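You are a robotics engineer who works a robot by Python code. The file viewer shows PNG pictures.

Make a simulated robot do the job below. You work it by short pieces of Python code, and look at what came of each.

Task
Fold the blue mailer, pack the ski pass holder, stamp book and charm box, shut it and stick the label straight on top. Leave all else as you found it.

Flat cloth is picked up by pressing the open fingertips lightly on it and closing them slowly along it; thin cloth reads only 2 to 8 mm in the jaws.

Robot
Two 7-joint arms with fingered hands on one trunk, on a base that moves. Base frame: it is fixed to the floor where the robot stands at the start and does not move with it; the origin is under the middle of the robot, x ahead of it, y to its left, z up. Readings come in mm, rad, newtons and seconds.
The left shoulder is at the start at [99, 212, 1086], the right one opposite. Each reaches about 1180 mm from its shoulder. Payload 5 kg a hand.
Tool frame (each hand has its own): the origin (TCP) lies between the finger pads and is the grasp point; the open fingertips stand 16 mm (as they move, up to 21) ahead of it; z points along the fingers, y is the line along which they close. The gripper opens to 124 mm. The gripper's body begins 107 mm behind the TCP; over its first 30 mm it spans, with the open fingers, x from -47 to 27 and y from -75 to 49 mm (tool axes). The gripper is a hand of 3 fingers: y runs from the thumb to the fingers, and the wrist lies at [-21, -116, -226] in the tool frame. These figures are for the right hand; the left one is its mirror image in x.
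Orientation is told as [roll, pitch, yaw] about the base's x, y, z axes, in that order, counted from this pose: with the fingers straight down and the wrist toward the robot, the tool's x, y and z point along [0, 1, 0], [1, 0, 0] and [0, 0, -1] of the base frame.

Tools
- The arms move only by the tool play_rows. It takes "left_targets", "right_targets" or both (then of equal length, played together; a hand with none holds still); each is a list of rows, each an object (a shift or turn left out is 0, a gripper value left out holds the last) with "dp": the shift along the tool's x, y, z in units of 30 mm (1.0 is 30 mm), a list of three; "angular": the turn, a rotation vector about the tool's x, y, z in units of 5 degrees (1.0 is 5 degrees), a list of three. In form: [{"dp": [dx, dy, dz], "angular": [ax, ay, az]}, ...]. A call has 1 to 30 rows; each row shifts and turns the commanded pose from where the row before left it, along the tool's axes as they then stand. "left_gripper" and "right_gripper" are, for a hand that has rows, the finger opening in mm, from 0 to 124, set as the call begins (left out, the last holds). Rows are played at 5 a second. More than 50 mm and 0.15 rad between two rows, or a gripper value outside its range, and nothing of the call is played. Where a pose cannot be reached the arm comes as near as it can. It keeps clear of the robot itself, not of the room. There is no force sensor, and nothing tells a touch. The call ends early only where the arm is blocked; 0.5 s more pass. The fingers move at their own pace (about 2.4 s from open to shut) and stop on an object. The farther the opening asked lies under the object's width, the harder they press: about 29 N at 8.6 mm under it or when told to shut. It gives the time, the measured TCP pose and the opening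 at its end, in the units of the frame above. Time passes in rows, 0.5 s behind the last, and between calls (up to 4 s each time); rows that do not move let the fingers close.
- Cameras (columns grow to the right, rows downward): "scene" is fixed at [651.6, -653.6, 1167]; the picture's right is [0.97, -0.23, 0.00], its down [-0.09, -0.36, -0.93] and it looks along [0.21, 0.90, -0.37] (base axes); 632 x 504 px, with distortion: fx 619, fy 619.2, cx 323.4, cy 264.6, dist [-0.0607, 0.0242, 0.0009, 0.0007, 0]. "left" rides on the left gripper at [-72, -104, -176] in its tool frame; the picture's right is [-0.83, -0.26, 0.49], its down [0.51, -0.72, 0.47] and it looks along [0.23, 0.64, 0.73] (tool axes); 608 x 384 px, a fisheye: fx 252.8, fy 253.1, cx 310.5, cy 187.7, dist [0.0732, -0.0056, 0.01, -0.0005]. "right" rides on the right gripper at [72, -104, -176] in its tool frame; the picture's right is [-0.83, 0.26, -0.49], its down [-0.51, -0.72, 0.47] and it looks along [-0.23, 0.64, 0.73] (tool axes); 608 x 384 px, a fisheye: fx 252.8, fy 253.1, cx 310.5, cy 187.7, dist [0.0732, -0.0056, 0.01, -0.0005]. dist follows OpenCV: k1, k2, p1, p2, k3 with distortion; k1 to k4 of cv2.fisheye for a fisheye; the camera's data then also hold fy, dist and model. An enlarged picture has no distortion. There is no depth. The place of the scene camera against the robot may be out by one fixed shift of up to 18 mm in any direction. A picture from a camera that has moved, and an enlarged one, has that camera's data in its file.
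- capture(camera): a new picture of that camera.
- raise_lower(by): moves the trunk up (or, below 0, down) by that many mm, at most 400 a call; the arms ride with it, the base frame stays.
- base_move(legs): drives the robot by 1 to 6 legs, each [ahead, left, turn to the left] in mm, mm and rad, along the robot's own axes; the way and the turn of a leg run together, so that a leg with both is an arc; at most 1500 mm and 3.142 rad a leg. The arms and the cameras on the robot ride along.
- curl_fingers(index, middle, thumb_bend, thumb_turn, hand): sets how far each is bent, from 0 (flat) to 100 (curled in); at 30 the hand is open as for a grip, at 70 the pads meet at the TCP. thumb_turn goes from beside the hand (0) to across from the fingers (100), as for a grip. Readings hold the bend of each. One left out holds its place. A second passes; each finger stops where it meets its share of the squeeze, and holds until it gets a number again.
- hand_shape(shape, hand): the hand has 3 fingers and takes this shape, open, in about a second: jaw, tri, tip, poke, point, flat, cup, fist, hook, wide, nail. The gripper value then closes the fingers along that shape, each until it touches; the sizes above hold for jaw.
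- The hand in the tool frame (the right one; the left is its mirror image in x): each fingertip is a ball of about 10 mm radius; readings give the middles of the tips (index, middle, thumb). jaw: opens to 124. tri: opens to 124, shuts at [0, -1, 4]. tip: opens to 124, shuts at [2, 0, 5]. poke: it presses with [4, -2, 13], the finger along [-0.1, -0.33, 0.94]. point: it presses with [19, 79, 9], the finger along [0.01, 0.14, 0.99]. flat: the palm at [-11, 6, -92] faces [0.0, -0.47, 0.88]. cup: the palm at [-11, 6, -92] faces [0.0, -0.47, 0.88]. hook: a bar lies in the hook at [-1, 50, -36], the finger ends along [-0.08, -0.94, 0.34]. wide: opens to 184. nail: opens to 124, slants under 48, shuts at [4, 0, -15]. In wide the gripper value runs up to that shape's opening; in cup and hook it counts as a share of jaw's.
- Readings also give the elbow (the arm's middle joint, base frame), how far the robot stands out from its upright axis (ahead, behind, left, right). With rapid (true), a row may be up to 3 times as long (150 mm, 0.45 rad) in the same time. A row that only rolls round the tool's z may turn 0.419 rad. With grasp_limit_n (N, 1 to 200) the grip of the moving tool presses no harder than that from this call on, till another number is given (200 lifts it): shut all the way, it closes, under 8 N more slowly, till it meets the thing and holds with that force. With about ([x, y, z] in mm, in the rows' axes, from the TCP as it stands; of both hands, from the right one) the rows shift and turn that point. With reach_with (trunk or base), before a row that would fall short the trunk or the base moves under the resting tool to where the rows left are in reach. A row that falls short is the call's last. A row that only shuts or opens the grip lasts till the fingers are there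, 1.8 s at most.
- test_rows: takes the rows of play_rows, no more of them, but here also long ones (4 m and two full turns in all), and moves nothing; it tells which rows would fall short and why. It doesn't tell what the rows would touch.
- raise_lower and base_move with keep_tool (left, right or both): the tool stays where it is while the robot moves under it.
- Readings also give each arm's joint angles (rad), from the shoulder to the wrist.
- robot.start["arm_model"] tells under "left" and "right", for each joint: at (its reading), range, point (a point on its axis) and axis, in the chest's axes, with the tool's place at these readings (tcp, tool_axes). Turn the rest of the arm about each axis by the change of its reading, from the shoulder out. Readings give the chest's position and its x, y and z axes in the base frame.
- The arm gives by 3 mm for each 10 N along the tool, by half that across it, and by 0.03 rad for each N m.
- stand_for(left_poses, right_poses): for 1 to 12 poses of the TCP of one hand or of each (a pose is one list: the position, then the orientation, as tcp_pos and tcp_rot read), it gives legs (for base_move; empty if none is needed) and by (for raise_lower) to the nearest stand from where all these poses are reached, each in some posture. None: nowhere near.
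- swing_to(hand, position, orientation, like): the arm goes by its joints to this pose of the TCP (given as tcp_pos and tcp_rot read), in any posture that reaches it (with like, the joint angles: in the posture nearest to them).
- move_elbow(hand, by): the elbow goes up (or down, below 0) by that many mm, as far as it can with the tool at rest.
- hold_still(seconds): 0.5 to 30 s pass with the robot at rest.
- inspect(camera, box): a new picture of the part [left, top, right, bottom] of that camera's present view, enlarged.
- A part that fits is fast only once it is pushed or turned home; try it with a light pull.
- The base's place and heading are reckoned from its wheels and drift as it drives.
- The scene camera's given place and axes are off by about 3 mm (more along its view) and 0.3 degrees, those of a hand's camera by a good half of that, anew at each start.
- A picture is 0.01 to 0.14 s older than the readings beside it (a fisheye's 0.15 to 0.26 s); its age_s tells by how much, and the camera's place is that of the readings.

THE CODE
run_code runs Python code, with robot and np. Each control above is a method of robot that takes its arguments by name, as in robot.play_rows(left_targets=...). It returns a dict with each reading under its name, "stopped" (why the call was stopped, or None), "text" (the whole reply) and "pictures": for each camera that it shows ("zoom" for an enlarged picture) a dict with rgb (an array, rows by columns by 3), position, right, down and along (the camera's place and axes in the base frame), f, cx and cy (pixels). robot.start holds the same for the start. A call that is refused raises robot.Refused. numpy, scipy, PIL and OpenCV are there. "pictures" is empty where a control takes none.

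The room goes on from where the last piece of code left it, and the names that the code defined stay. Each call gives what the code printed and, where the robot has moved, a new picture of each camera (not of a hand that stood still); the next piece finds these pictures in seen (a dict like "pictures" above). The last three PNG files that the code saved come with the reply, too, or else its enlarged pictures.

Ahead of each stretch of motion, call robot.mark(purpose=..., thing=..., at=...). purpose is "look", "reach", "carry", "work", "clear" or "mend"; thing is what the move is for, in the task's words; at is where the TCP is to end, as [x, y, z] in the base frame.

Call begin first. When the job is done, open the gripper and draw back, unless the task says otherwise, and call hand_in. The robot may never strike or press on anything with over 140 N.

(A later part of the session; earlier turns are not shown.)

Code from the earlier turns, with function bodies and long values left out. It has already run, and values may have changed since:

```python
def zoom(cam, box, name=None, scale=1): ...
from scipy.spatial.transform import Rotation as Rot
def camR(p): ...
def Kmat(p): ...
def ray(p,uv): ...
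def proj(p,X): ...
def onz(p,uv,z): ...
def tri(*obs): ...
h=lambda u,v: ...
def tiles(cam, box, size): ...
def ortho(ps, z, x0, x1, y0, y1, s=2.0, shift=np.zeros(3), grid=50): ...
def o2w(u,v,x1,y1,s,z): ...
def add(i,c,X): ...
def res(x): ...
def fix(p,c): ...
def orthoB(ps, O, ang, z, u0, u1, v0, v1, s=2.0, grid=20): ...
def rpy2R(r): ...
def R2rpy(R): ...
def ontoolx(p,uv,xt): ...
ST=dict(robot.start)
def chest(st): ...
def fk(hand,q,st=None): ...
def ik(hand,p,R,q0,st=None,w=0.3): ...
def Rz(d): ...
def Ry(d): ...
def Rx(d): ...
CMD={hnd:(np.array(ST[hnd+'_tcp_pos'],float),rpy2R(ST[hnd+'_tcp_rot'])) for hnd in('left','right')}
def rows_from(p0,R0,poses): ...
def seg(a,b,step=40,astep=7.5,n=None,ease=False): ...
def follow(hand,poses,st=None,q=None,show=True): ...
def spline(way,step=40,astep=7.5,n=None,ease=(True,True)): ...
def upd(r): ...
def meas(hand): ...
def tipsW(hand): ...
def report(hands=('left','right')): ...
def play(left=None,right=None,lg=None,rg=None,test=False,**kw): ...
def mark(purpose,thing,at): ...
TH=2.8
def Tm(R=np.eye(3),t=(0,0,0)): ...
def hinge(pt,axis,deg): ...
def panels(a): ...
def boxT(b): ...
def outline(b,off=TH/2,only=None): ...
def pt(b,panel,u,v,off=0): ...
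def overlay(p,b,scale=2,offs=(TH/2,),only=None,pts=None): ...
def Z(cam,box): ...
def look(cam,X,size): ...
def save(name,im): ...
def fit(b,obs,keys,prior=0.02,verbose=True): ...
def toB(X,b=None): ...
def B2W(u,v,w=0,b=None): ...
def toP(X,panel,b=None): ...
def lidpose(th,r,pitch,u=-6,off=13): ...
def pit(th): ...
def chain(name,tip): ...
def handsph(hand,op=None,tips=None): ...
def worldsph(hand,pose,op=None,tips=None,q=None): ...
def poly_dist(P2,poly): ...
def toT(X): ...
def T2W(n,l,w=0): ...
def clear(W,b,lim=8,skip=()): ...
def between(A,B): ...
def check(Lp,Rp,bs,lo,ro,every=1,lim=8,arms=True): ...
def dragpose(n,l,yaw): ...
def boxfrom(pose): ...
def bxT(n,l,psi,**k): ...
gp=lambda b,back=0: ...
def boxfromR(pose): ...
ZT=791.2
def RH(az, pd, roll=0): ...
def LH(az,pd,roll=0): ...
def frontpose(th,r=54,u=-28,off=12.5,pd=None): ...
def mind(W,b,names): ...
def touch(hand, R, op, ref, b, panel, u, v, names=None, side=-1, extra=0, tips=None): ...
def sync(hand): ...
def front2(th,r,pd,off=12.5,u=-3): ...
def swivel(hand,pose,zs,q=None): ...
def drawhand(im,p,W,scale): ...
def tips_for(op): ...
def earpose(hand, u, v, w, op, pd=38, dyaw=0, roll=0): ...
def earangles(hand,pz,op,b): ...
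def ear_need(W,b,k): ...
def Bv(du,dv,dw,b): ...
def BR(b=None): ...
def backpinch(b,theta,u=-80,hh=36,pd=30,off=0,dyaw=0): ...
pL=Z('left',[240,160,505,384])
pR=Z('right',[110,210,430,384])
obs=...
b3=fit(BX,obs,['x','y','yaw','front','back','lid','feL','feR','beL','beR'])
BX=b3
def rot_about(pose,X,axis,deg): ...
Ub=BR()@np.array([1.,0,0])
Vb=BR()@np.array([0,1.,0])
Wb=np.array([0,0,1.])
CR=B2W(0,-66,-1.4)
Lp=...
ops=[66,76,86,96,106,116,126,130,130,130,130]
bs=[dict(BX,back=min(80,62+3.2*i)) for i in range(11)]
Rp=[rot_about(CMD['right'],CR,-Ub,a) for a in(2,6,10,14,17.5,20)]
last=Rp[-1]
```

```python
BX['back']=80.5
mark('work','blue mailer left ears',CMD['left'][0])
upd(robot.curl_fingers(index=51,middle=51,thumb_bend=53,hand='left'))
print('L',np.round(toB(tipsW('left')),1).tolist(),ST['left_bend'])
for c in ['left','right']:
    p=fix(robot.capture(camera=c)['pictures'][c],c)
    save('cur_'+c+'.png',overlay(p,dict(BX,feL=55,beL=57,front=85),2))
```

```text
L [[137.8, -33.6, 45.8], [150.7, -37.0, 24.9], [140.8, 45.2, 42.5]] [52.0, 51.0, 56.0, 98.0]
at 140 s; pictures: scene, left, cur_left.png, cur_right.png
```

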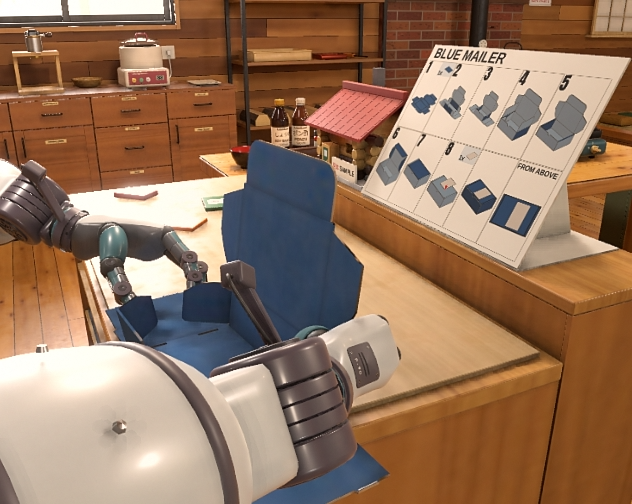

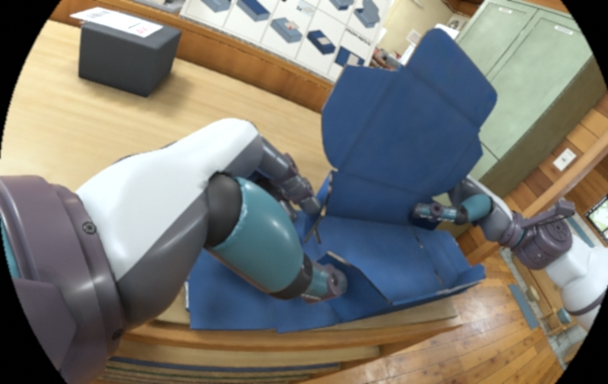

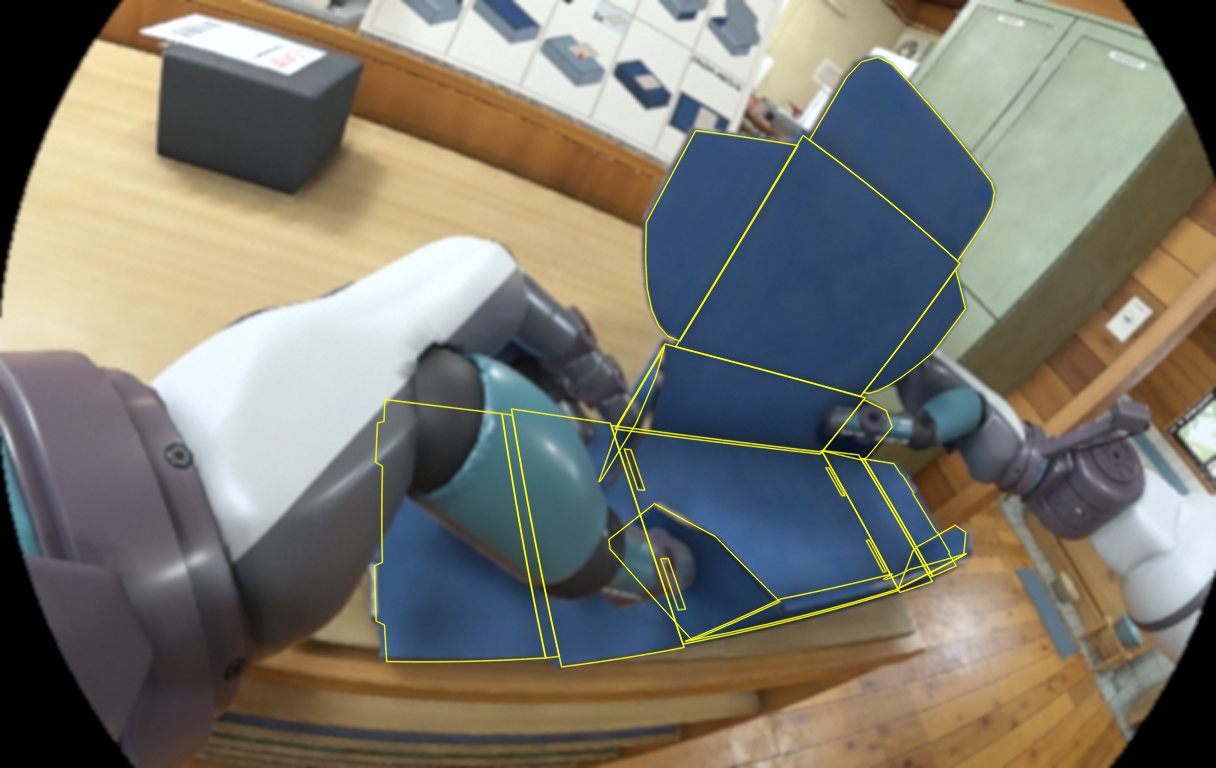

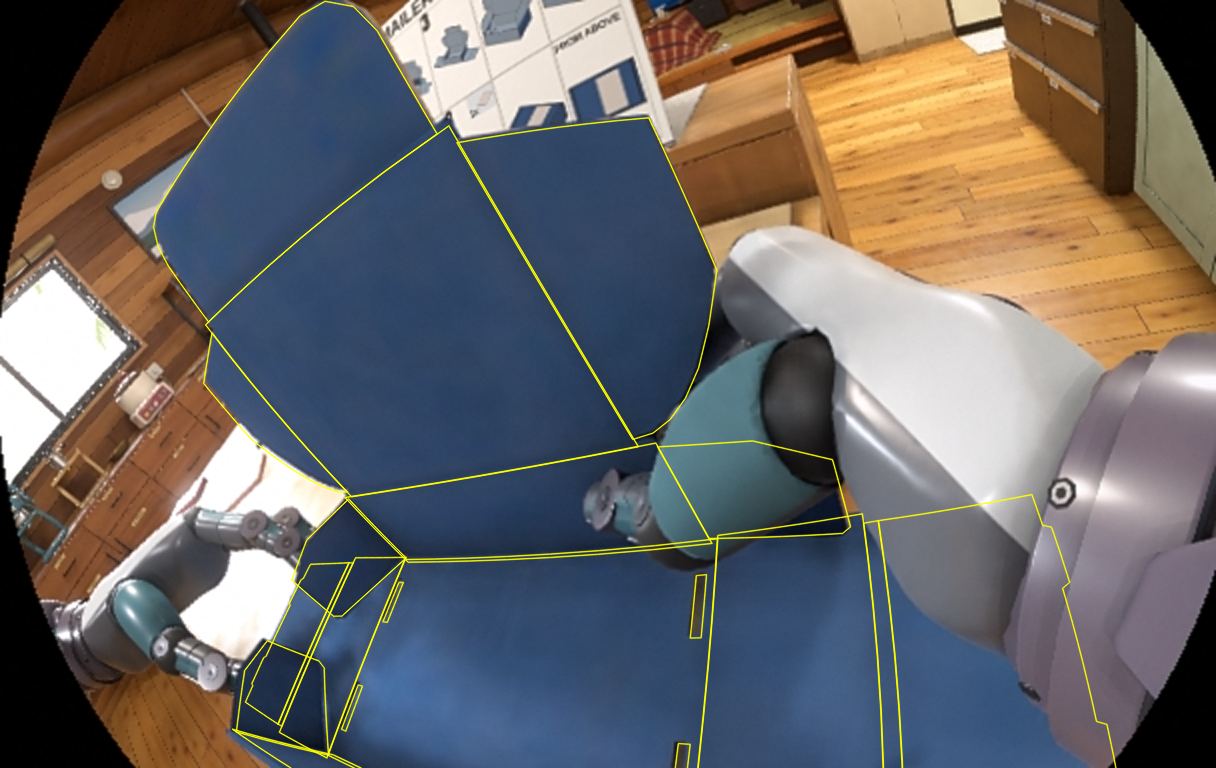

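```python
p0=CMD['left']; I=tipsW('left')[0]
pe=rot_about(p0,I,Wb,2.2); pe=(pe[0]+Bv(-46.5,-5,0,BX),pe[1])
Lp=spline([p0,pe],9,5)
mark('work','blue mailer left ears',pe[0])
r=play(Lp); report()
print('L',np.round(toB(tipsW('left')),1).tolist(),ST['left_bend'])
for c in ['left','right']:
    p=fix(robot.capture(camera=c)['pictures'][c],c)
    save('cur_'+c+'.png',overlay(p,dict(BX,feL=128,beL=128,front=78),2))
```

```text
left tcp [627.7  55.8 831.4] err [-0.2  0.6  0.2] roterr [-0.  -0.   0.1] open 63.4 fingers bend [52.0, 51.0, 55.0, 98.0] 
   tips [[-8.5, 35.8, 5.9], [16.0, 39.2, 4.7], [-4.5, -42.3, 5.1]] elbow [146.6, 530.7, 857.2] q [0.628, 0.77, -0.621, 2.244, 0.099, -0.733, 1.892]
right tcp [757.6 -88.1 831.5] err [0.1 0.  4.3] roterr [ 0.1 -0.   0.2] open 0.0 wide bend [71.0, 71.0, 68.0, 100.0] 
   tips [[9.2, 5.2, 5.0], [-13.3, 3.6, 4.2], [1.2, -12.3, 2.7]] elbow [346.5, -569.5, 1039.3] q [1.491, 0.913, -1.344, 1.621, 2.236, -0.403, 0.073]
t 142.2 stopped None chest [58.9, 1.5, 1221.0]
L [[91.5, -38.4, 46.2], [104.6, -41.3, 25.3], [91.0, 39.7, 43.1]] [52.0, 51.0, 55.0, 98.0]
at 142 s; pictures: scene, left, cur_left.png, cur_right.png
```

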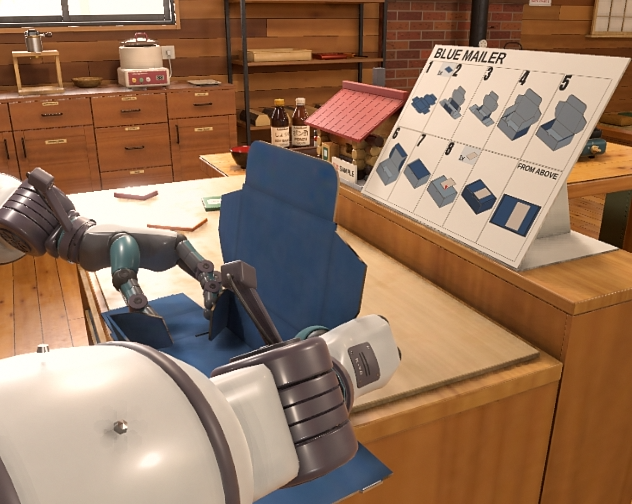

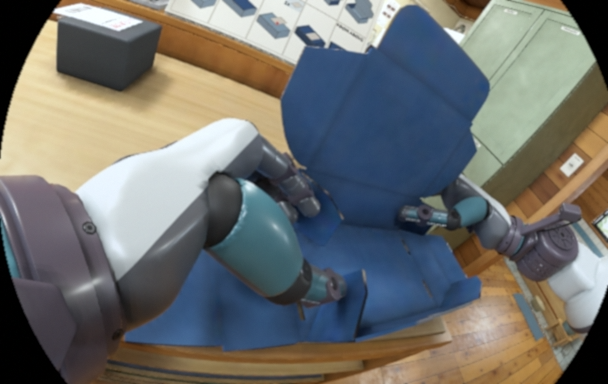

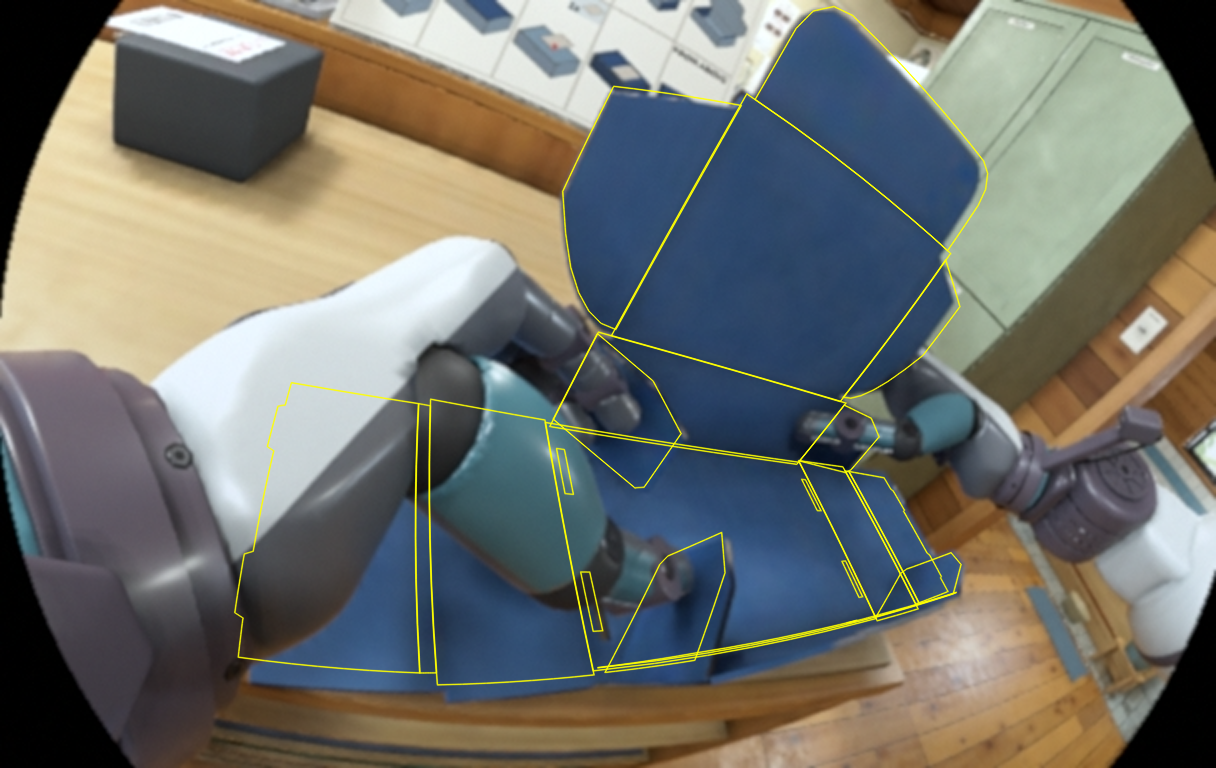

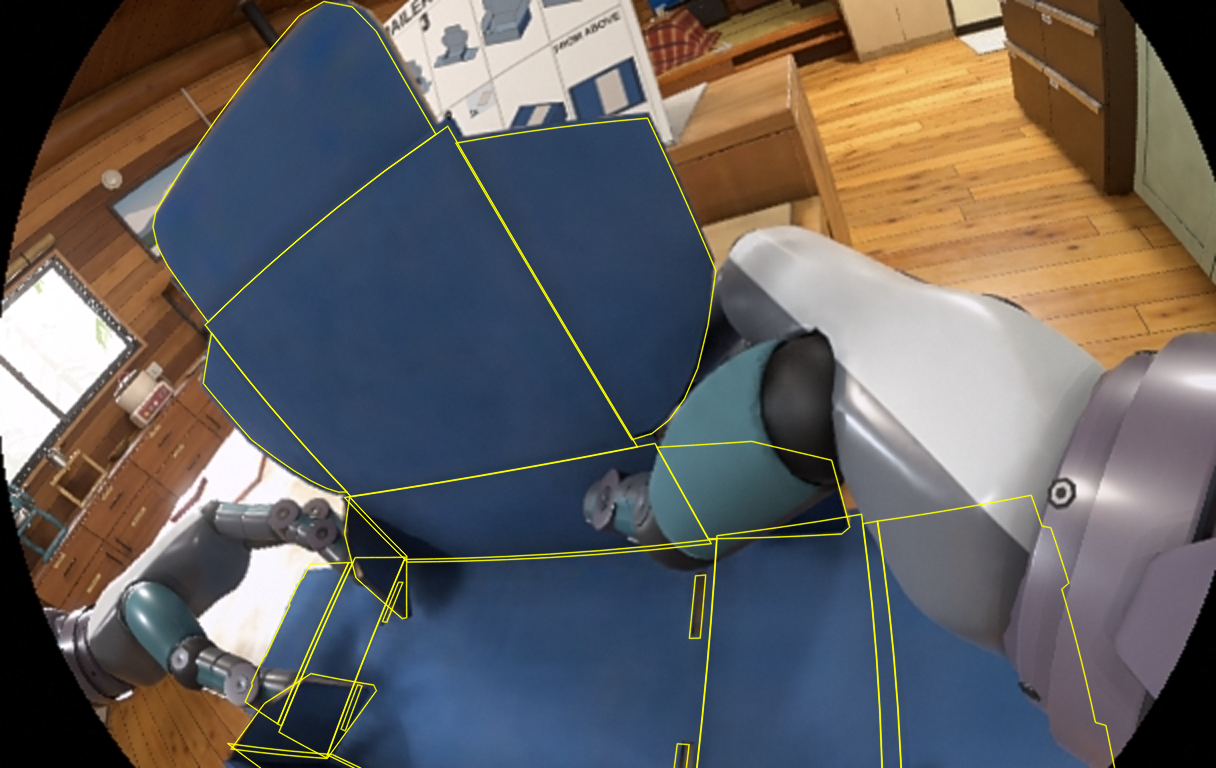

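```python
pS=Z('scene',[85,240,265,384]); pL=Z('left',[250,160,500,370])
for n,p in(('s',pS),('l',pL)): save('z_'+n+'.png',overlay(p,None,2))
```

```text
at 142 s; pictures: z_s.png, z_l.png
```

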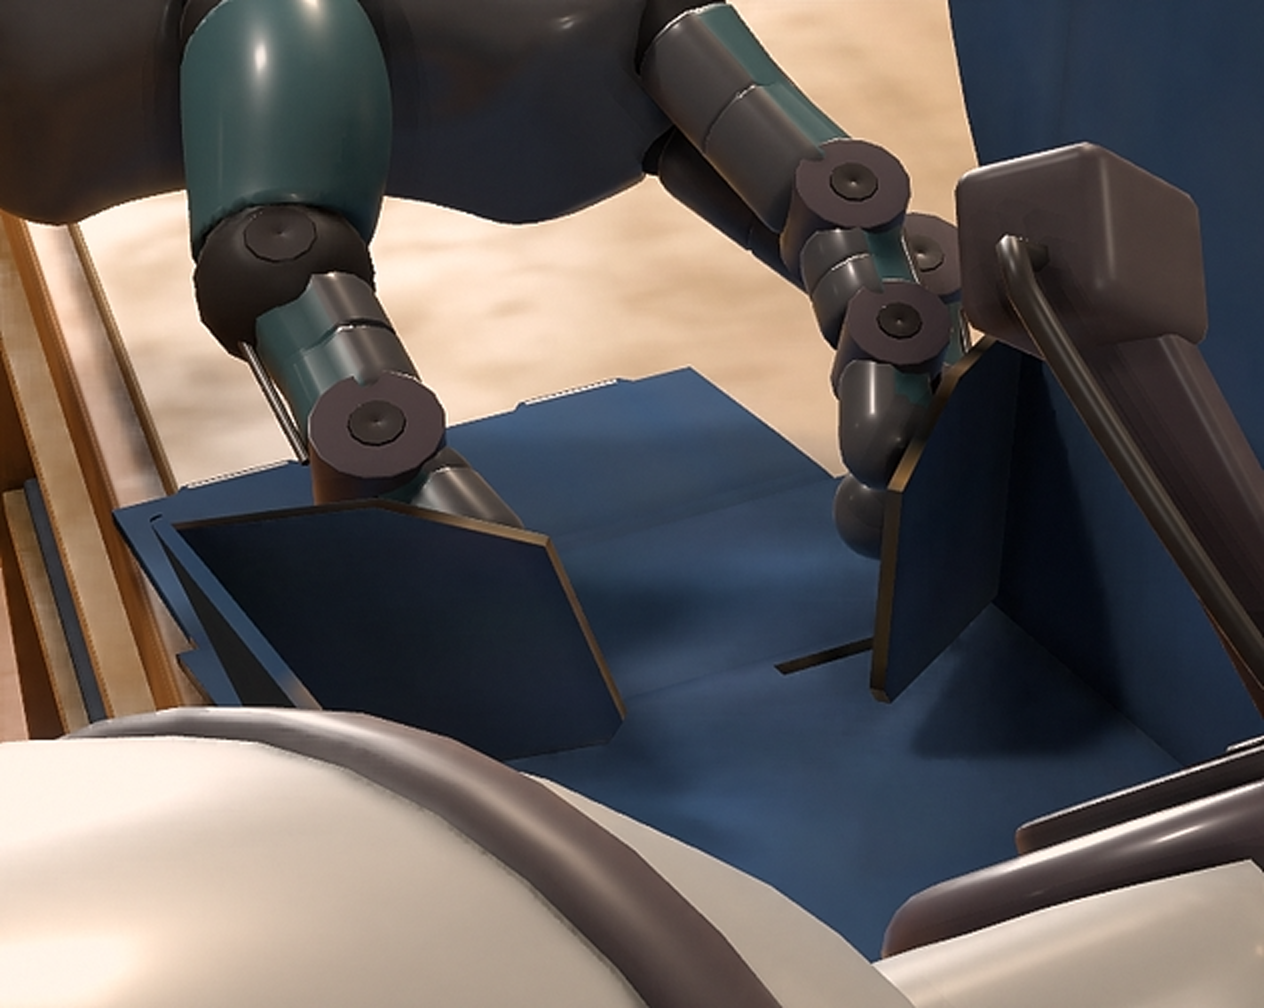

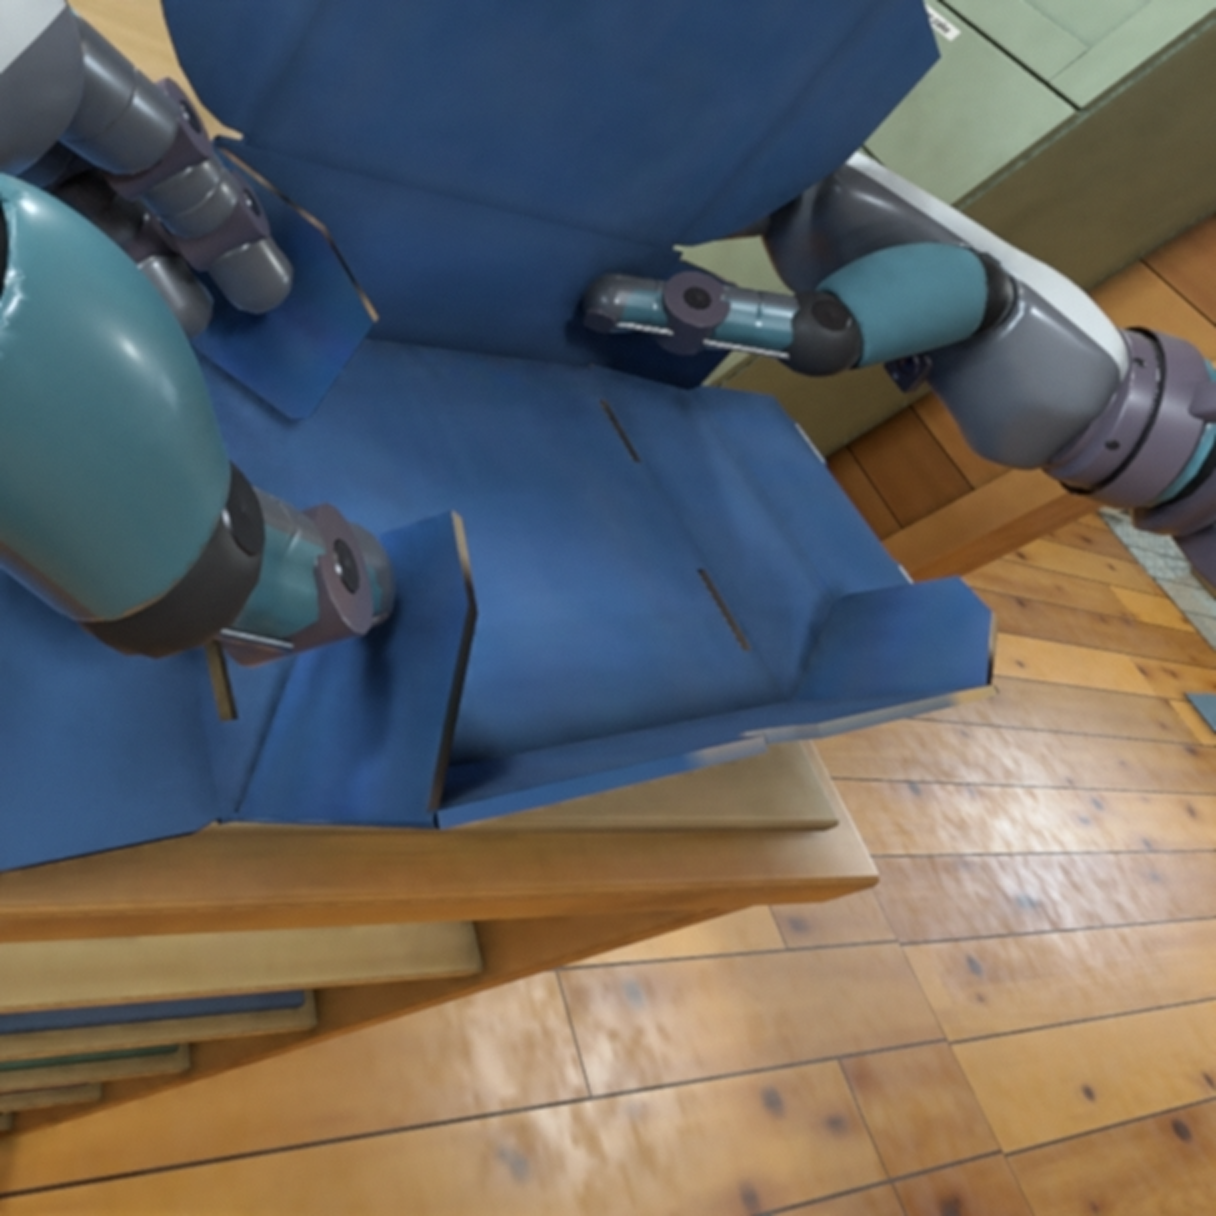

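```python
obs=[(pL,'base',101.6,49,1,(228,719)),(pL,'base',-101.6,-49,1,(604,400)),(pL,'base',-101.6,-21,1,(637,460)),(pL,'base',-101.6,21,1,(702,569)),(pL,'base',-101.6,49,1,(746,650)),
(pL,'iR',-239,-61,1,(771,396)),(pL,'front',105,129,0,(437,818)),(pL,'feL',142,124.8,0,(472,608)),(pL,'feL',167.3,111.7,0,(456,513)),(pL,'feR',-167.3,111.7,1,(958,577)),(pL,'beL',167.3,-111.7,0,(376,319)),(pL,'beL',142,-124.8,0,(324,229)),(pL,'wR',-151,-233.5,1,(941,54)),
(pS,'iL',239,61,1,(114,510)),(pS,'iL',239,-61,1,(690,367)),(pS,'oL',171.5,67.7,1,(177,654)),(pS,'base',101.6,-21,1,(779,669)),(pS,'feL',167.3,111.7,1,(545,546)),(pS,'feL',142,124.8,1,(380,506)),(pS,'feL',167.3,73.7,1,(622,721)),(pS,'beL',167.3,-111.7,1,(902,491)),(pS,'beL',167.3,-73.7,1,(887,690)),(pS,'front',105,129,-1,(152,521))]
b3=fit(dict(BX,feL=125,beL=128),obs,['x','y','yaw','front','back','lid','feL','feR','beL'])
print(np.round(toB(tipsW('left'),b3),1).tolist())
```

```text
{'x': 659.0, 'y': -41.1, 'yaw': 111.4, 'front': 75.0, 'back': 81.7, 'lid': -3.0, 'feL': 127.1, 'feR': 27.6, 'beL': 134.7} res [0.7 0.9 0.7 1.  0.1 1.7 1.  0.8 1.3 0.3 1.3 0.9 0.5 1.1 0.6 0.5 0.3 0.8 0.9 0.4 0.5 0.6 0.6]
[[93.0, -42.2, 46.2], [106.0, -45.4, 25.3], [94.3, 35.9, 43.1]]
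at 142 s; pictures: none, as the robot has not moved
```

```python
BX=dict(b3,feL=66,beL=72); YW=BX['yaw']
Ub=BR()@np.array([1.,0,0]); Vb=BR()@np.array([0,1.,0])
def sidepose(hand,ref,u,v,w,p,op,b=None,roll=90,dyaw=0):
    # knuckles up, pointing into the box from its own side, pitched down p; ref = 'thumb' | 'fingers' | 'tcp' placed at (u,v,w), u>0
    b=b or BX; T=tips_for(op); r={'thumb':T[2],'fingers':(T[0]+T[1])/2,'tcp':np.array([-2.,0,4.5])}[ref]
    if hand=='right': R=RH(b['yaw']-dyaw,p,roll); return B2W(-u,v,w,b)-R@r,R
    R=LH(b['yaw']-180+dyaw,p,roll); return B2W(u,v,w,b)-R@(r*[-1,1,1]),R
def tilted(b,g,u0=-115):
    X=B2W(u0,0,-2.8,b); Q=Rot.from_rotvec(-np.radians(g)*(BR(b)@np.array([0,1.,0]))).as_matrix()
    c=np.array([b['x'],b['y'],b['z']-TH/2]); c2=X+Q@(c-X)
    return dict(b,x=c2[0],y=c2[1],z=c2[2]+TH/2,ry=-g)
print('edge height at 6 deg',pt(tilted(BX,6),'iL',239,0,-1.4)[2]-ZT)
q=np.array(ST['left_joint angles'])
way=[CMD['left'],(CMD['left'][0]+Bv(60,0,4,BX),CMD['left'][1]),sidepose('left','tcp',215,-8,52,36,63,roll=40),sidepose('left','thumb',268,-15,22,40,63)]
Lp=spline(way,22,8)
print(len(Lp))
check(Lp,None,BX,63,0,every=2)
for args in [('thumb',262,-15,13,40),('thumb',215,-15,13,40),('thumb',195,-15,70,40),('thumb',121,-15,112,40),('thumb',62,-15,77,40),('fingers',165,-5,85,35),('fingers',75,0,92,42),('tcp',105,0,35,90)]:
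    pz=sidepose('left',*args,48); 
    if args[1]==262: q=follow('left',Lp,q)[-1] if False else q
    for pp in Lp if args[1]==262 else []: q,e=ik('left',*pp,q)
    q,e=ik('left',*pz,q); print(args,np.round(q,2),round(e,1),np.round(fk('left',q)[2][3]),clear(worldsph('left',pz,48,q=q),None))
play(Lp,test=True)
```

```text
edge height at 6 deg 34.20307599674936
16
0 L {'feL:thumb': -12, 'beL:index': -9, 'beL:middle': -8} R {'back:index': 1, 'back:middle': 3, 'back:thumb': -6, 'wR:palm': 7} LR (159, 'index', 'thumb') 
2 L {} R {'back:index': 1, 'back:middle': 3, 'back:thumb': -6, 'wR:palm': 7} LR (201, 'index', 'thumb') 
4 L {} R {'back:index': 1, 'back:middle': 3, 'back:thumb': -6, 'wR:palm': 7} LR (227, 'index', 'index') 
6 L {} R {'back:index': 1, 'back:middle': 3, 'back:thumb': -6, 'wR:palm': 7} LR (245, 'index', 'index') 
8 L {} R {'back:index': 1, 'back:middle': 3, 'back:thumb': -6, 'wR:palm': 7} LR (256, 'index', 'thumb') 
10 L {} R {'back:index': 1, 'back:middle': 3, 'back:thumb': -6, 'wR:palm': 7} LR (264, 'index', 'thumb') 
12 L {} R {'back:index': 1, 'back:middle': 3, 'back:thumb': -6, 'wR:palm': 7} LR (270, 'middle', 'index') 
14 L {} R {'back:index': 1, 'back:middle': 3, 'back:thumb': -6, 'wR:palm': 7} LR (272, 'middle', 'index') 
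15 L {} R {'back:index': 1, 'back:middle': 3, 'back:thumb': -6, 'wR:palm': 7} LR (273, 'middle', 'index') 
ql [0.58, 1.09, -0.45, 1.95, -0.51, 0.65, 1.44] [125.5 629.3 977.4] qr [1.49, 0.91, -1.35, 1.62, 2.24, -0.4, 0.06] [ 346.1 -567.1 1037.9]
('thumb', 262, -15, 13, 40) [ 0.6  1.1 -0.5  1.9 -0.5  0.7  1.4] 0.0 [125. 624. 968.] {'mat:thumb': 5}
('thumb', 215, -15, 13, 40) [ 0.7  1.  -0.5  1.9 -0.7  0.6  1.6] 0.0 [147. 600. 936.] {'mat:thumb': 5}
('thumb', 195, -15, 70, 40) [ 0.7  1.  -0.5  2.  -0.8  0.6  1.7] 0.0 [164. 603. 945.] {}
('thumb', 121, -15, 112, 40) [ 0.9  0.9 -0.6  2.  -1.1  0.6  2.1] 0.0 [219. 562. 914.] {}
('thumb', 62, -15, 77, 40) [ 0.9  0.7 -0.6  2.  -1.2  0.5  2.1] 0.0 [246. 514. 879.] {}
('fingers', 165, -5, 85, 35) [ 0.6  0.9 -0.5  2.  -0.6  0.6  1.5] 0.0 [136. 594. 925.] {}
('fingers', 75, 0, 92, 42) [ 0.8  0.8 -0.6  2.  -1.1  0.6  2. ] 0.0 [193. 548. 888.] {}
('tcp', 105, 0, 35, 90) [ 1.1  0.6 -0.6  2.  -2.1  1.4  2.9] 0.0 [314. 462. 877.] {}
every row is in reach
left fingertips at the last pose, as now bent (base frame): [[587.0, 162.0, 871.0], [610.0, 169.0, 875.0], [571.0, 211.0, 812.0]]
at 142 s; pictures: scene
```

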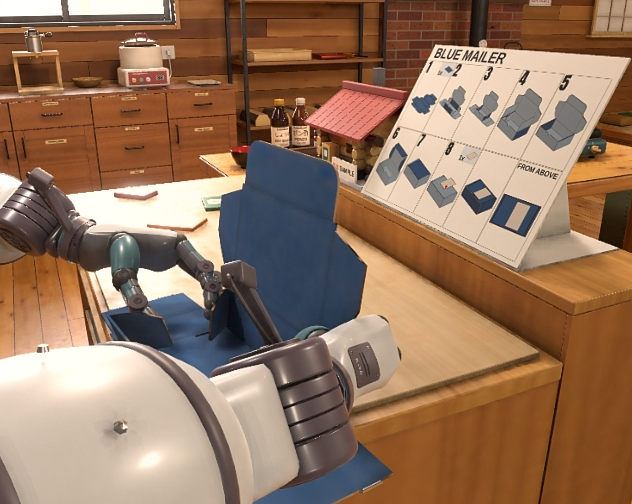

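```python
way=[CMD['left'],(CMD['left'][0]+Bv(55,0,5,BX),CMD['left'][1]),sidepose('left','tcp',215,-8,55,36,63,roll=42),sidepose('left','thumb',262,-15,26,40,63,roll=85),sidepose('left','thumb',266,-15,13.5,40,63)]
Lp=spline(way,22,8); n=len(Lp)
RPRESS=CMD['right']
def righttilt(g,lift=5.0,tw=3.0):
    # from the pressed pose: take the pressure and the twist off, then tip by g about the floor's right edge
    pz=rot_about(RPRESS,RPRESS[0],Vb,-tw); pz=(pz[0]+Wb*lift,pz[1])
    return rot_about(pz,B2W(-115,0,-2.8),Vb,-g)
Rp=[RPRESS]*(n-4)+[righttilt(0,2.5,1.5),righttilt(0),righttilt(1.5),righttilt(4),righttilt(6.5),righttilt(8),righttilt(8.5)]
for i in range(n-7,n): print(i,np.round(toB(worldsph('left',Lp[i],63)[[9,19,29],:3])).tolist())
play(Lp,Rp,test=True)
mark('reach','blue mailer left side wall',Lp[-1][0])
r=play(Lp,Rp); report()
bt=tilted(BX,6)
for c in ['scene','left']:
    p=fix(robot.capture(camera=c)['pictures'][c],c)
    save('cur_'+c+'.png',overlay(p,bt,2))
```

```text
9 [[198.0, -28.0, 88.0], [206.0, -48.0, 76.0], [241.0, 17.0, 33.0]]
10 [[200.0, -25.0, 90.0], [206.0, -47.0, 80.0], [247.0, 10.0, 31.0]]
11 [[201.0, -22.0, 91.0], [207.0, -45.0, 83.0], [252.0, 2.0, 29.0]]
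12 [[204.0, -19.0, 91.0], [207.0, -43.0, 86.0], [256.0, -5.0, 28.0]]
13 [[206.0, -15.0, 91.0], [208.0, -40.0, 88.0], [261.0, -12.0, 27.0]]
14 [[210.0, -10.0, 85.0], [209.0, -35.0, 84.0], [264.0, -16.0, 22.0]]
15 [[212.0, -6.0, 77.0], [211.0, -31.0, 78.0], [266.0, -15.0, 15.0]]
every row is in reach
left fingertips at the last pose, as now bent (base frame): [[588.0, 160.0, 863.0], [611.0, 167.0, 866.0], [572.0, 209.0, 803.0]]
right fingertips at the last pose, as now bent (base frame): [[764.0, -85.0, 844.0], [764.0, -94.0, 823.0], [747.0, -94.0, 838.0]]
left tcp [585.3 190.5 838.8] err [ 0.5  1.4 -0.1] roterr [-0.2  0.1  0. ] open 63.9 fingers bend [52.0, 51.0, 56.0, 98.0] 
   tips [[-8.5, 35.8, 5.9], [16.0, 39.2, 4.7], [-4.5, -42.3, 5.1]] elbow [132.1, 633.3, 983.8] q [0.614, 1.107, -0.508, 1.939, -0.447, 0.644, 1.375]
right tcp [762.1 -95.4 838.3] err [ 2.1 -0.9  1.4] roterr [-0.4 -0.1  0.2] open 0.0 wide bend [71.0, 71.0, 68.0, 100.0] 
   tips [[9.2, 4.6, 4.6], [-14.6, 2.5, 4.1], [1.2, -12.3, 2.7]] elbow [332.5, -557.4, 998.4] q [1.34, 0.874, -1.161, 1.543, 2.457, -0.515, -0.084]
t 146.3 stopped None chest [60.6, 0.1, 1220.1]
at 146 s; pictures: scene, right, left, cur_scene.png, cur_left.png
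```

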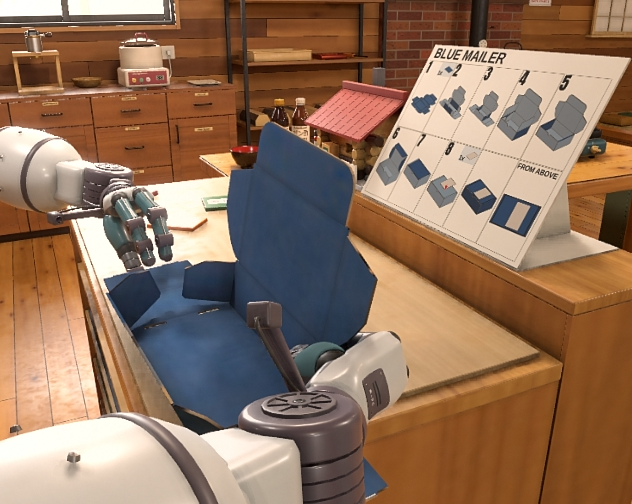

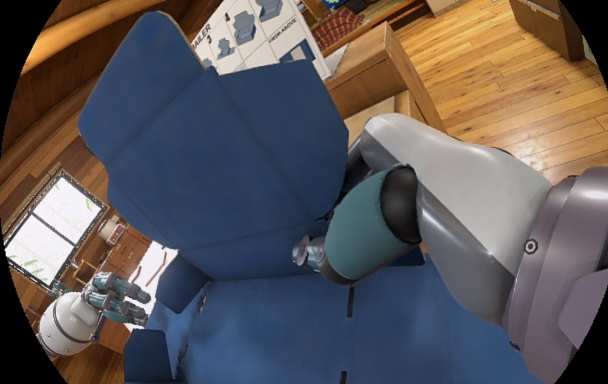

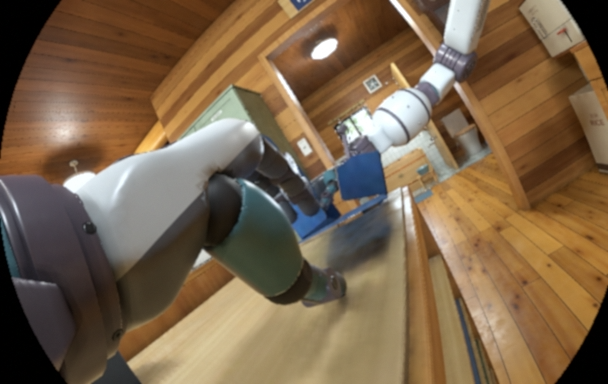

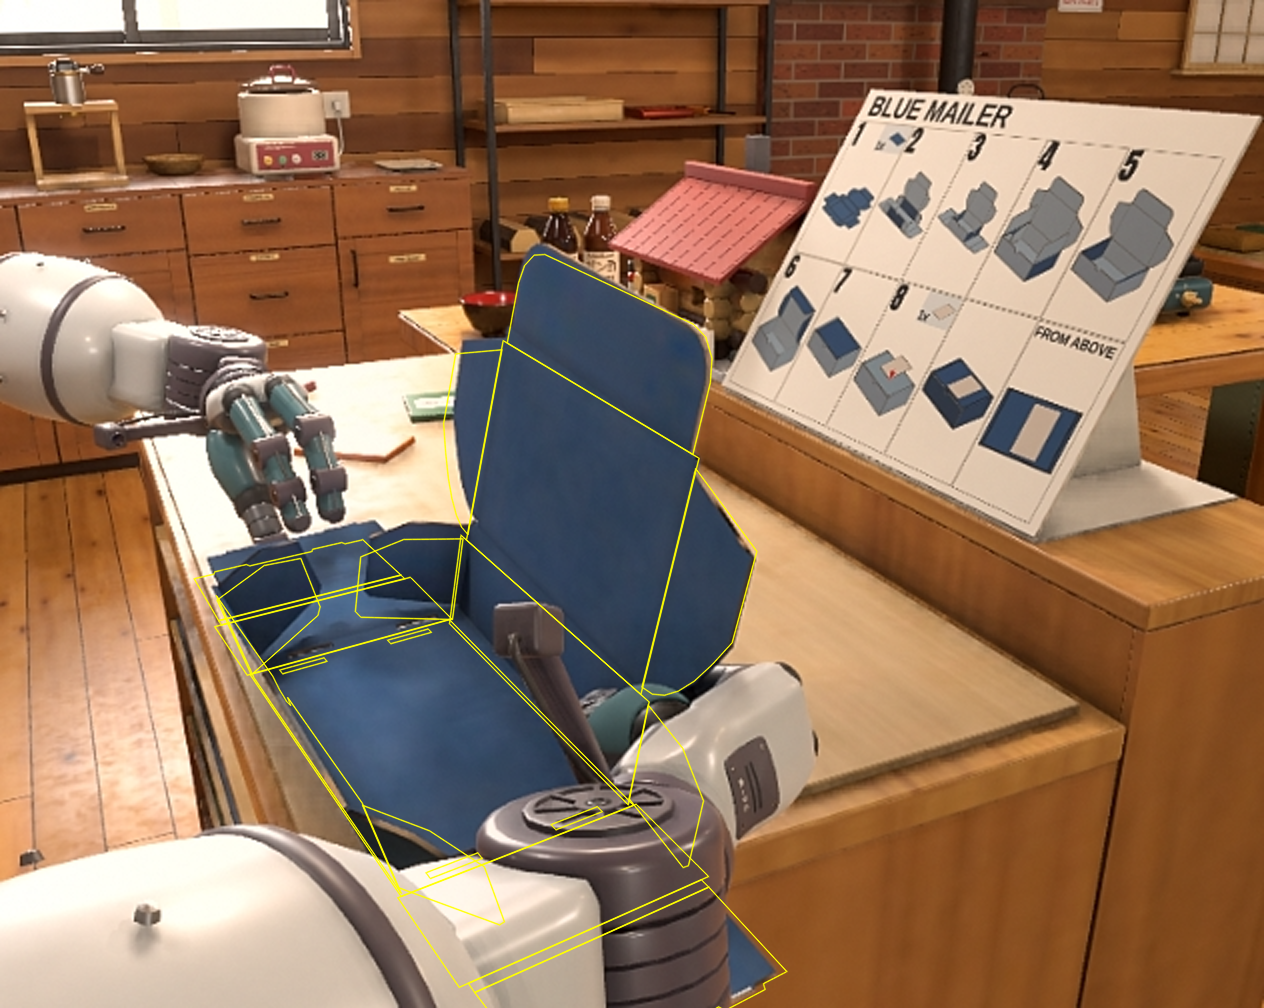

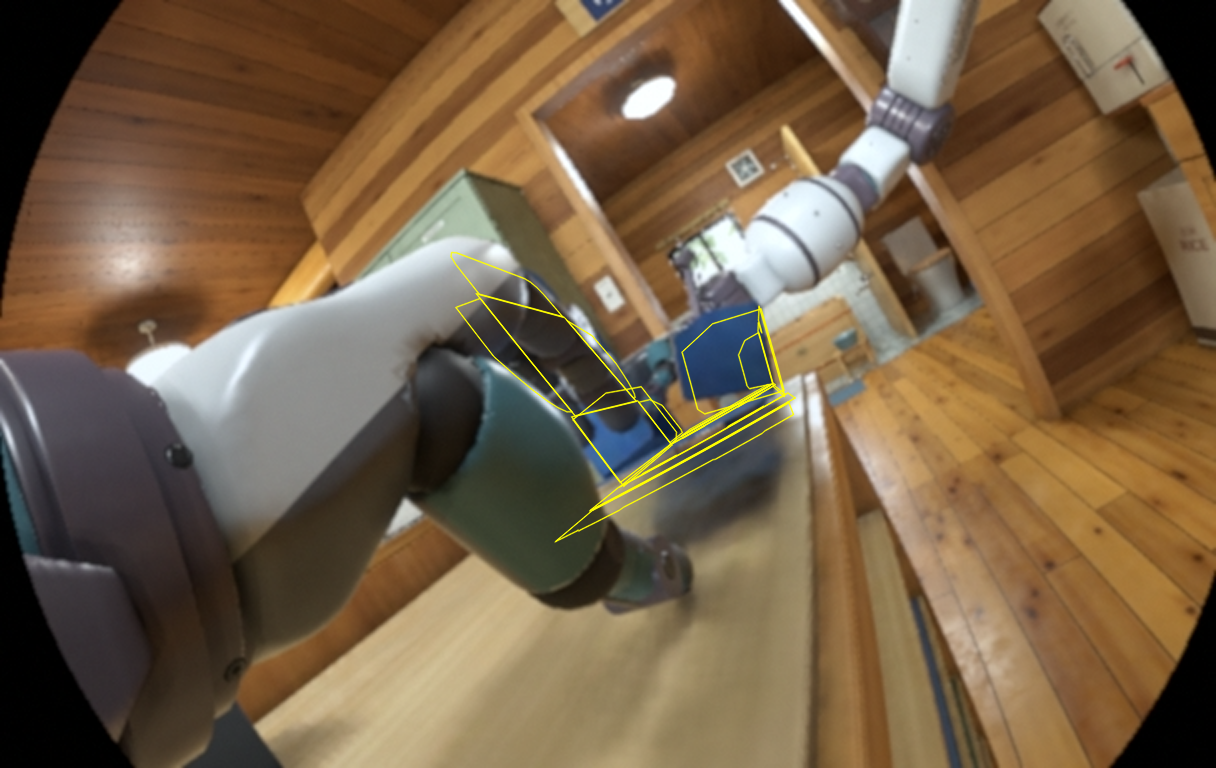

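```python
def thumbway(pts,v=-15,p=40,op=63,hand='left'): return [sidepose(hand,'thumb',u,v,w,p,op) for u,w in pts]
L1=thumbway([(256,13.5),(240,14),(224,17),(215,25),(213,34),(211,40),(209,45),(207,50)])
R1=[CMD['right']]*3+[righttilt(7),righttilt(4),righttilt(1),righttilt(0,2.5,1.5),RPRESS]
L2=spline([L1[-1]]+thumbway([(185,78),(142,101),(100,103)]),15,5,ease=(False,True))
print(len(L2)); check(L1+L2,None,dict(BX,oL=0),63,0,every=4)
play(L1+L2,R1,test=True)
mark('work','blue mailer left side wall',L2[-1][0])
r=play(L1+L2,R1); report()
bt=dict(BX,oL=85,sL=25,iL=25,feL=90,beL=90)
for c in ['scene','right']:
    p=fix(robot.capture(camera=c)['pictures'][c],c)
    save('cur_'+c+'.png',overlay(p,bt,2))
```

```text
10
0 L {'mat:thumb': 5} R {'back:index': -1, 'back:middle': 2, 'back:thumb': -4, 'lid:index': 1, 'lid:thumb': 7, 'beR:thumb': 8, 'wR:index': 7} LR (265, 'middle', 'thumb') 
4 L {} R {'back:index': -1, 'back:middle': 2, 'back:thumb': -4, 'lid:index': 1, 'lid:thumb': 7, 'beR:thumb': 8, 'wR:index': 7} LR (226, 'middle', 'thumb') 
8 L {} R {'back:index': -1, 'back:middle': 2, 'back:thumb': -4, 'lid:index': 1, 'lid:thumb': 7, 'beR:thumb': 8, 'wR:index': 7} LR (221, 'middle', 'thumb') 
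12 L {} R {'back:index': -1, 'back:middle': 2, 'back:thumb': -4, 'lid:index': 1, 'lid:thumb': 7, 'beR:thumb': 8, 'wR:index': 7} LR (197, 'middle', 'index') 
16 L {} R {'back:index': -1, 'back:middle': 2, 'back:thumb': -4, 'lid:index': 1, 'lid:thumb': 7, 'beR:thumb': 8, 'wR:index': 7} LR (160, 'middle', 'index') 
17 L {} R {'back:index': -1, 'back:middle': 2, 'back:thumb': -4, 'lid:index': 1, 'lid:thumb': 7, 'beR:thumb': 8, 'wR:index': 7} LR (157, 'middle', 'index') 
ql [0.93, 0.84, -0.62, 2.02, -1.15, 0.5, 2.12] [239.5 553.3 914.5] qr [1.34, 0.88, -1.16, 1.55, 2.47, -0.51, -0.09] [ 330.8 -558.4  995.7]
every row is in reach
left fingertips at the last pose, as now bent (base frame): [[648.0, 6.0, 952.0], [671.0, 13.0, 956.0], [632.0, 54.0, 893.0]]
right fingertips at the last pose, as now bent (base frame): [[760.0, -78.0, 833.0], [762.0, -91.0, 814.0], [745.0, -88.0, 827.0]]
left tcp [644.5  35.6 930.2] err [-0.9  1.   1.8] roterr [ 0.1  0.4 -0.1] open 67.1 fingers bend [52.0, 51.0, 44.0, 97.0] 
   tips [[-8.5, 35.8, 5.9], [16.0, 39.2, 4.7], [-6.0, -46.5, 4.8]] elbow [269.5, 592.6, 993.1] q [1.155, 0.981, -0.941, 2.023, -0.761, 0.333, 1.831]
right tcp [758.5 -88.3 831.7] err [ 1.  -0.2  4.5] roterr [-0.1 -0.2 -0. ] open 0.0 wide bend [71.0, 71.0, 68.0, 100.0] 
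   tips [[9.2, 4.6, 4.6], [-13.8, 3.5, 3.8], [2.0, -13.9, 3.5]] elbow [349.4, -567.8, 1039.0] q [1.496, 0.915, -1.349, 1.623, 2.234, -0.398, 0.075]
t 150.3 stopped None chest [58.5, 0.5, 1219.1]
at 150 s; pictures: scene, right, left, cur_scene.png, cur_right.png
```

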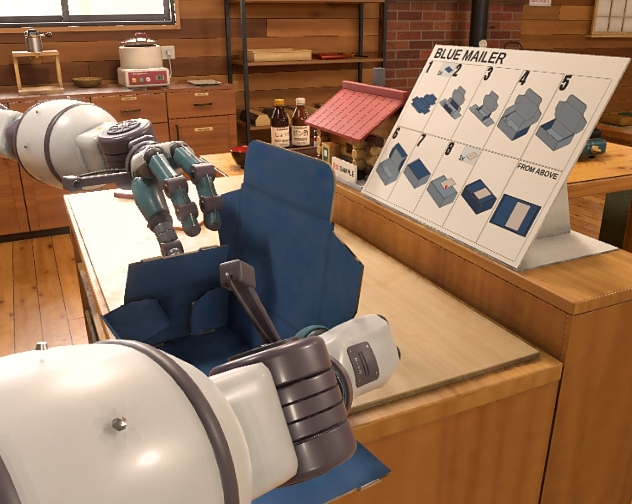

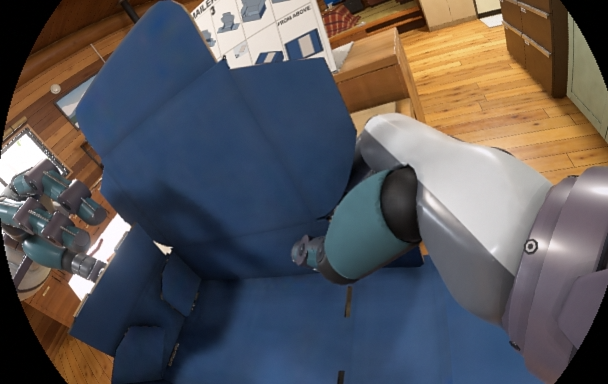

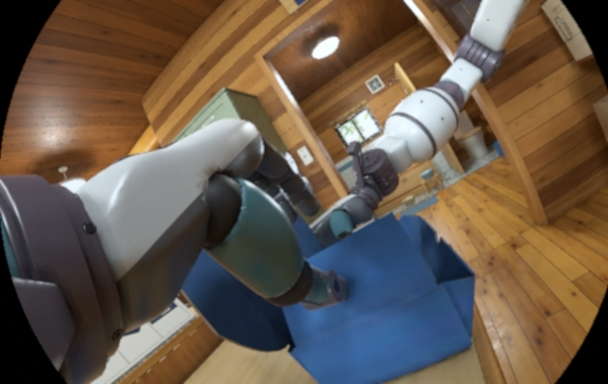

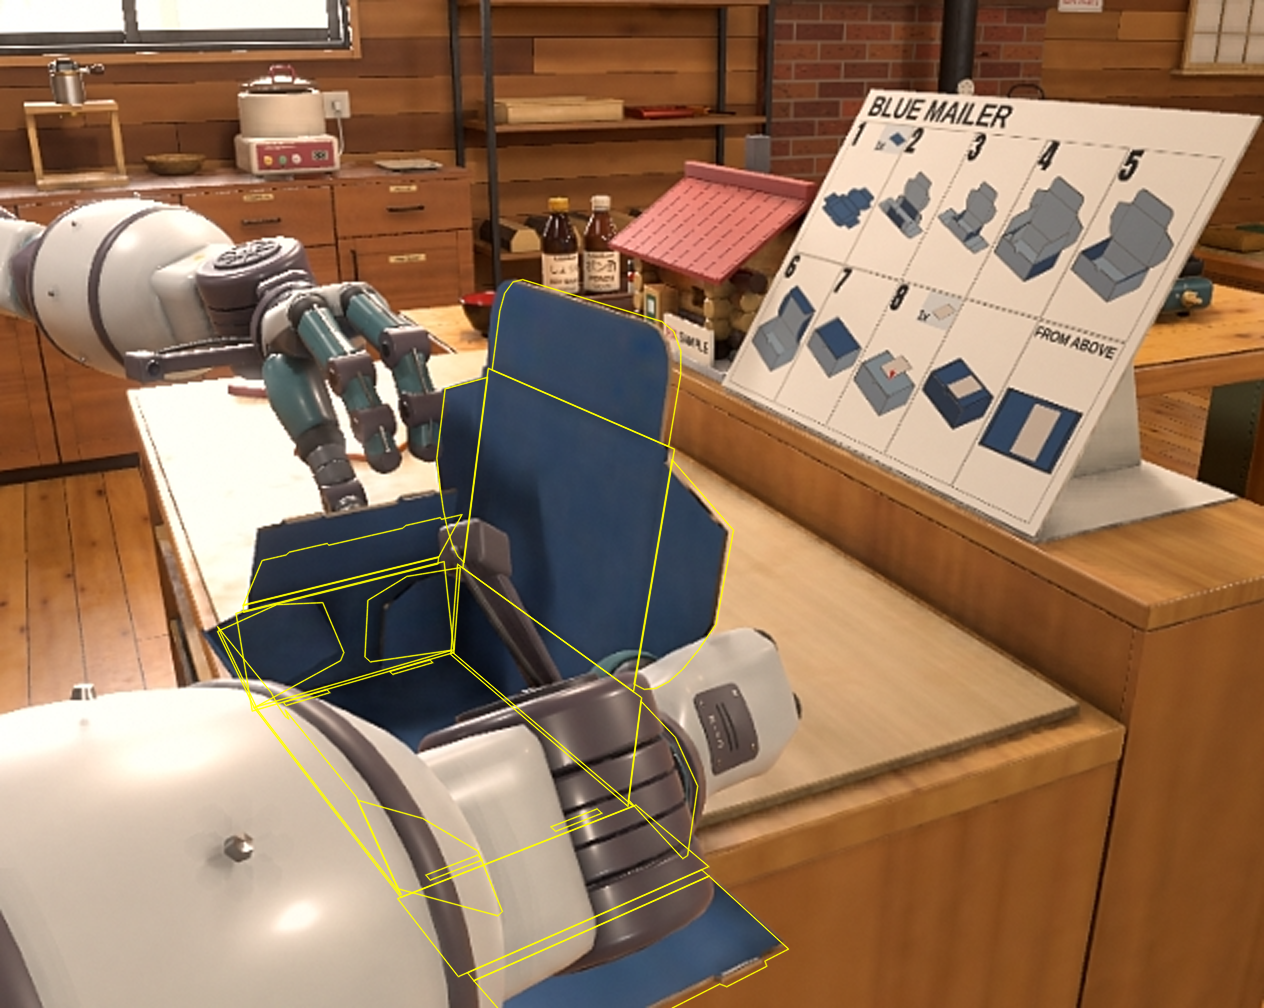

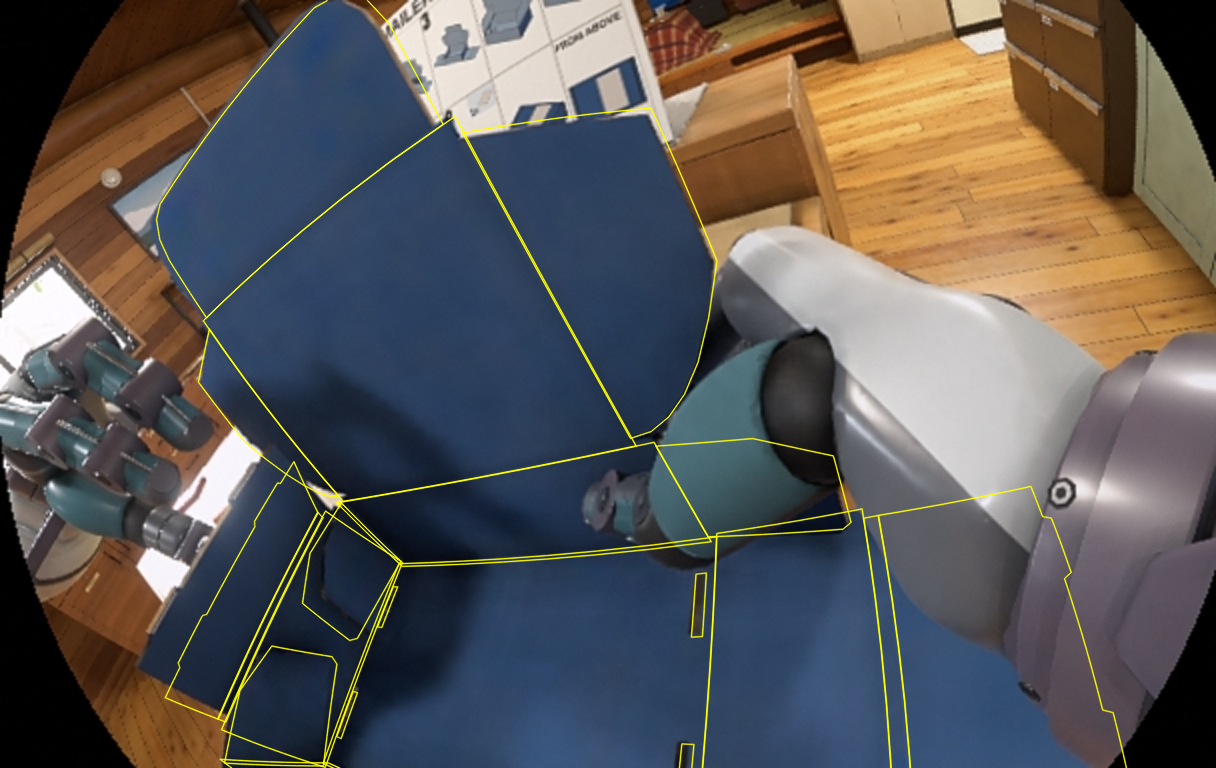

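```python
pS=Z('scene',[85,225,265,369]); pR=Z('right',[55,210,265,384]); pL=Z('left',[260,190,490,384])
for n,p in(('s',pS),('r',pR),('l',pL)): save('z_'+n+'.png',np.clip(255*(overlay(p,None,2)/255.)**0.7,0,255).astype(np.uint8))
```

```text
at 150 s; pictures: z_s.png, z_r.png, z_l.png
```

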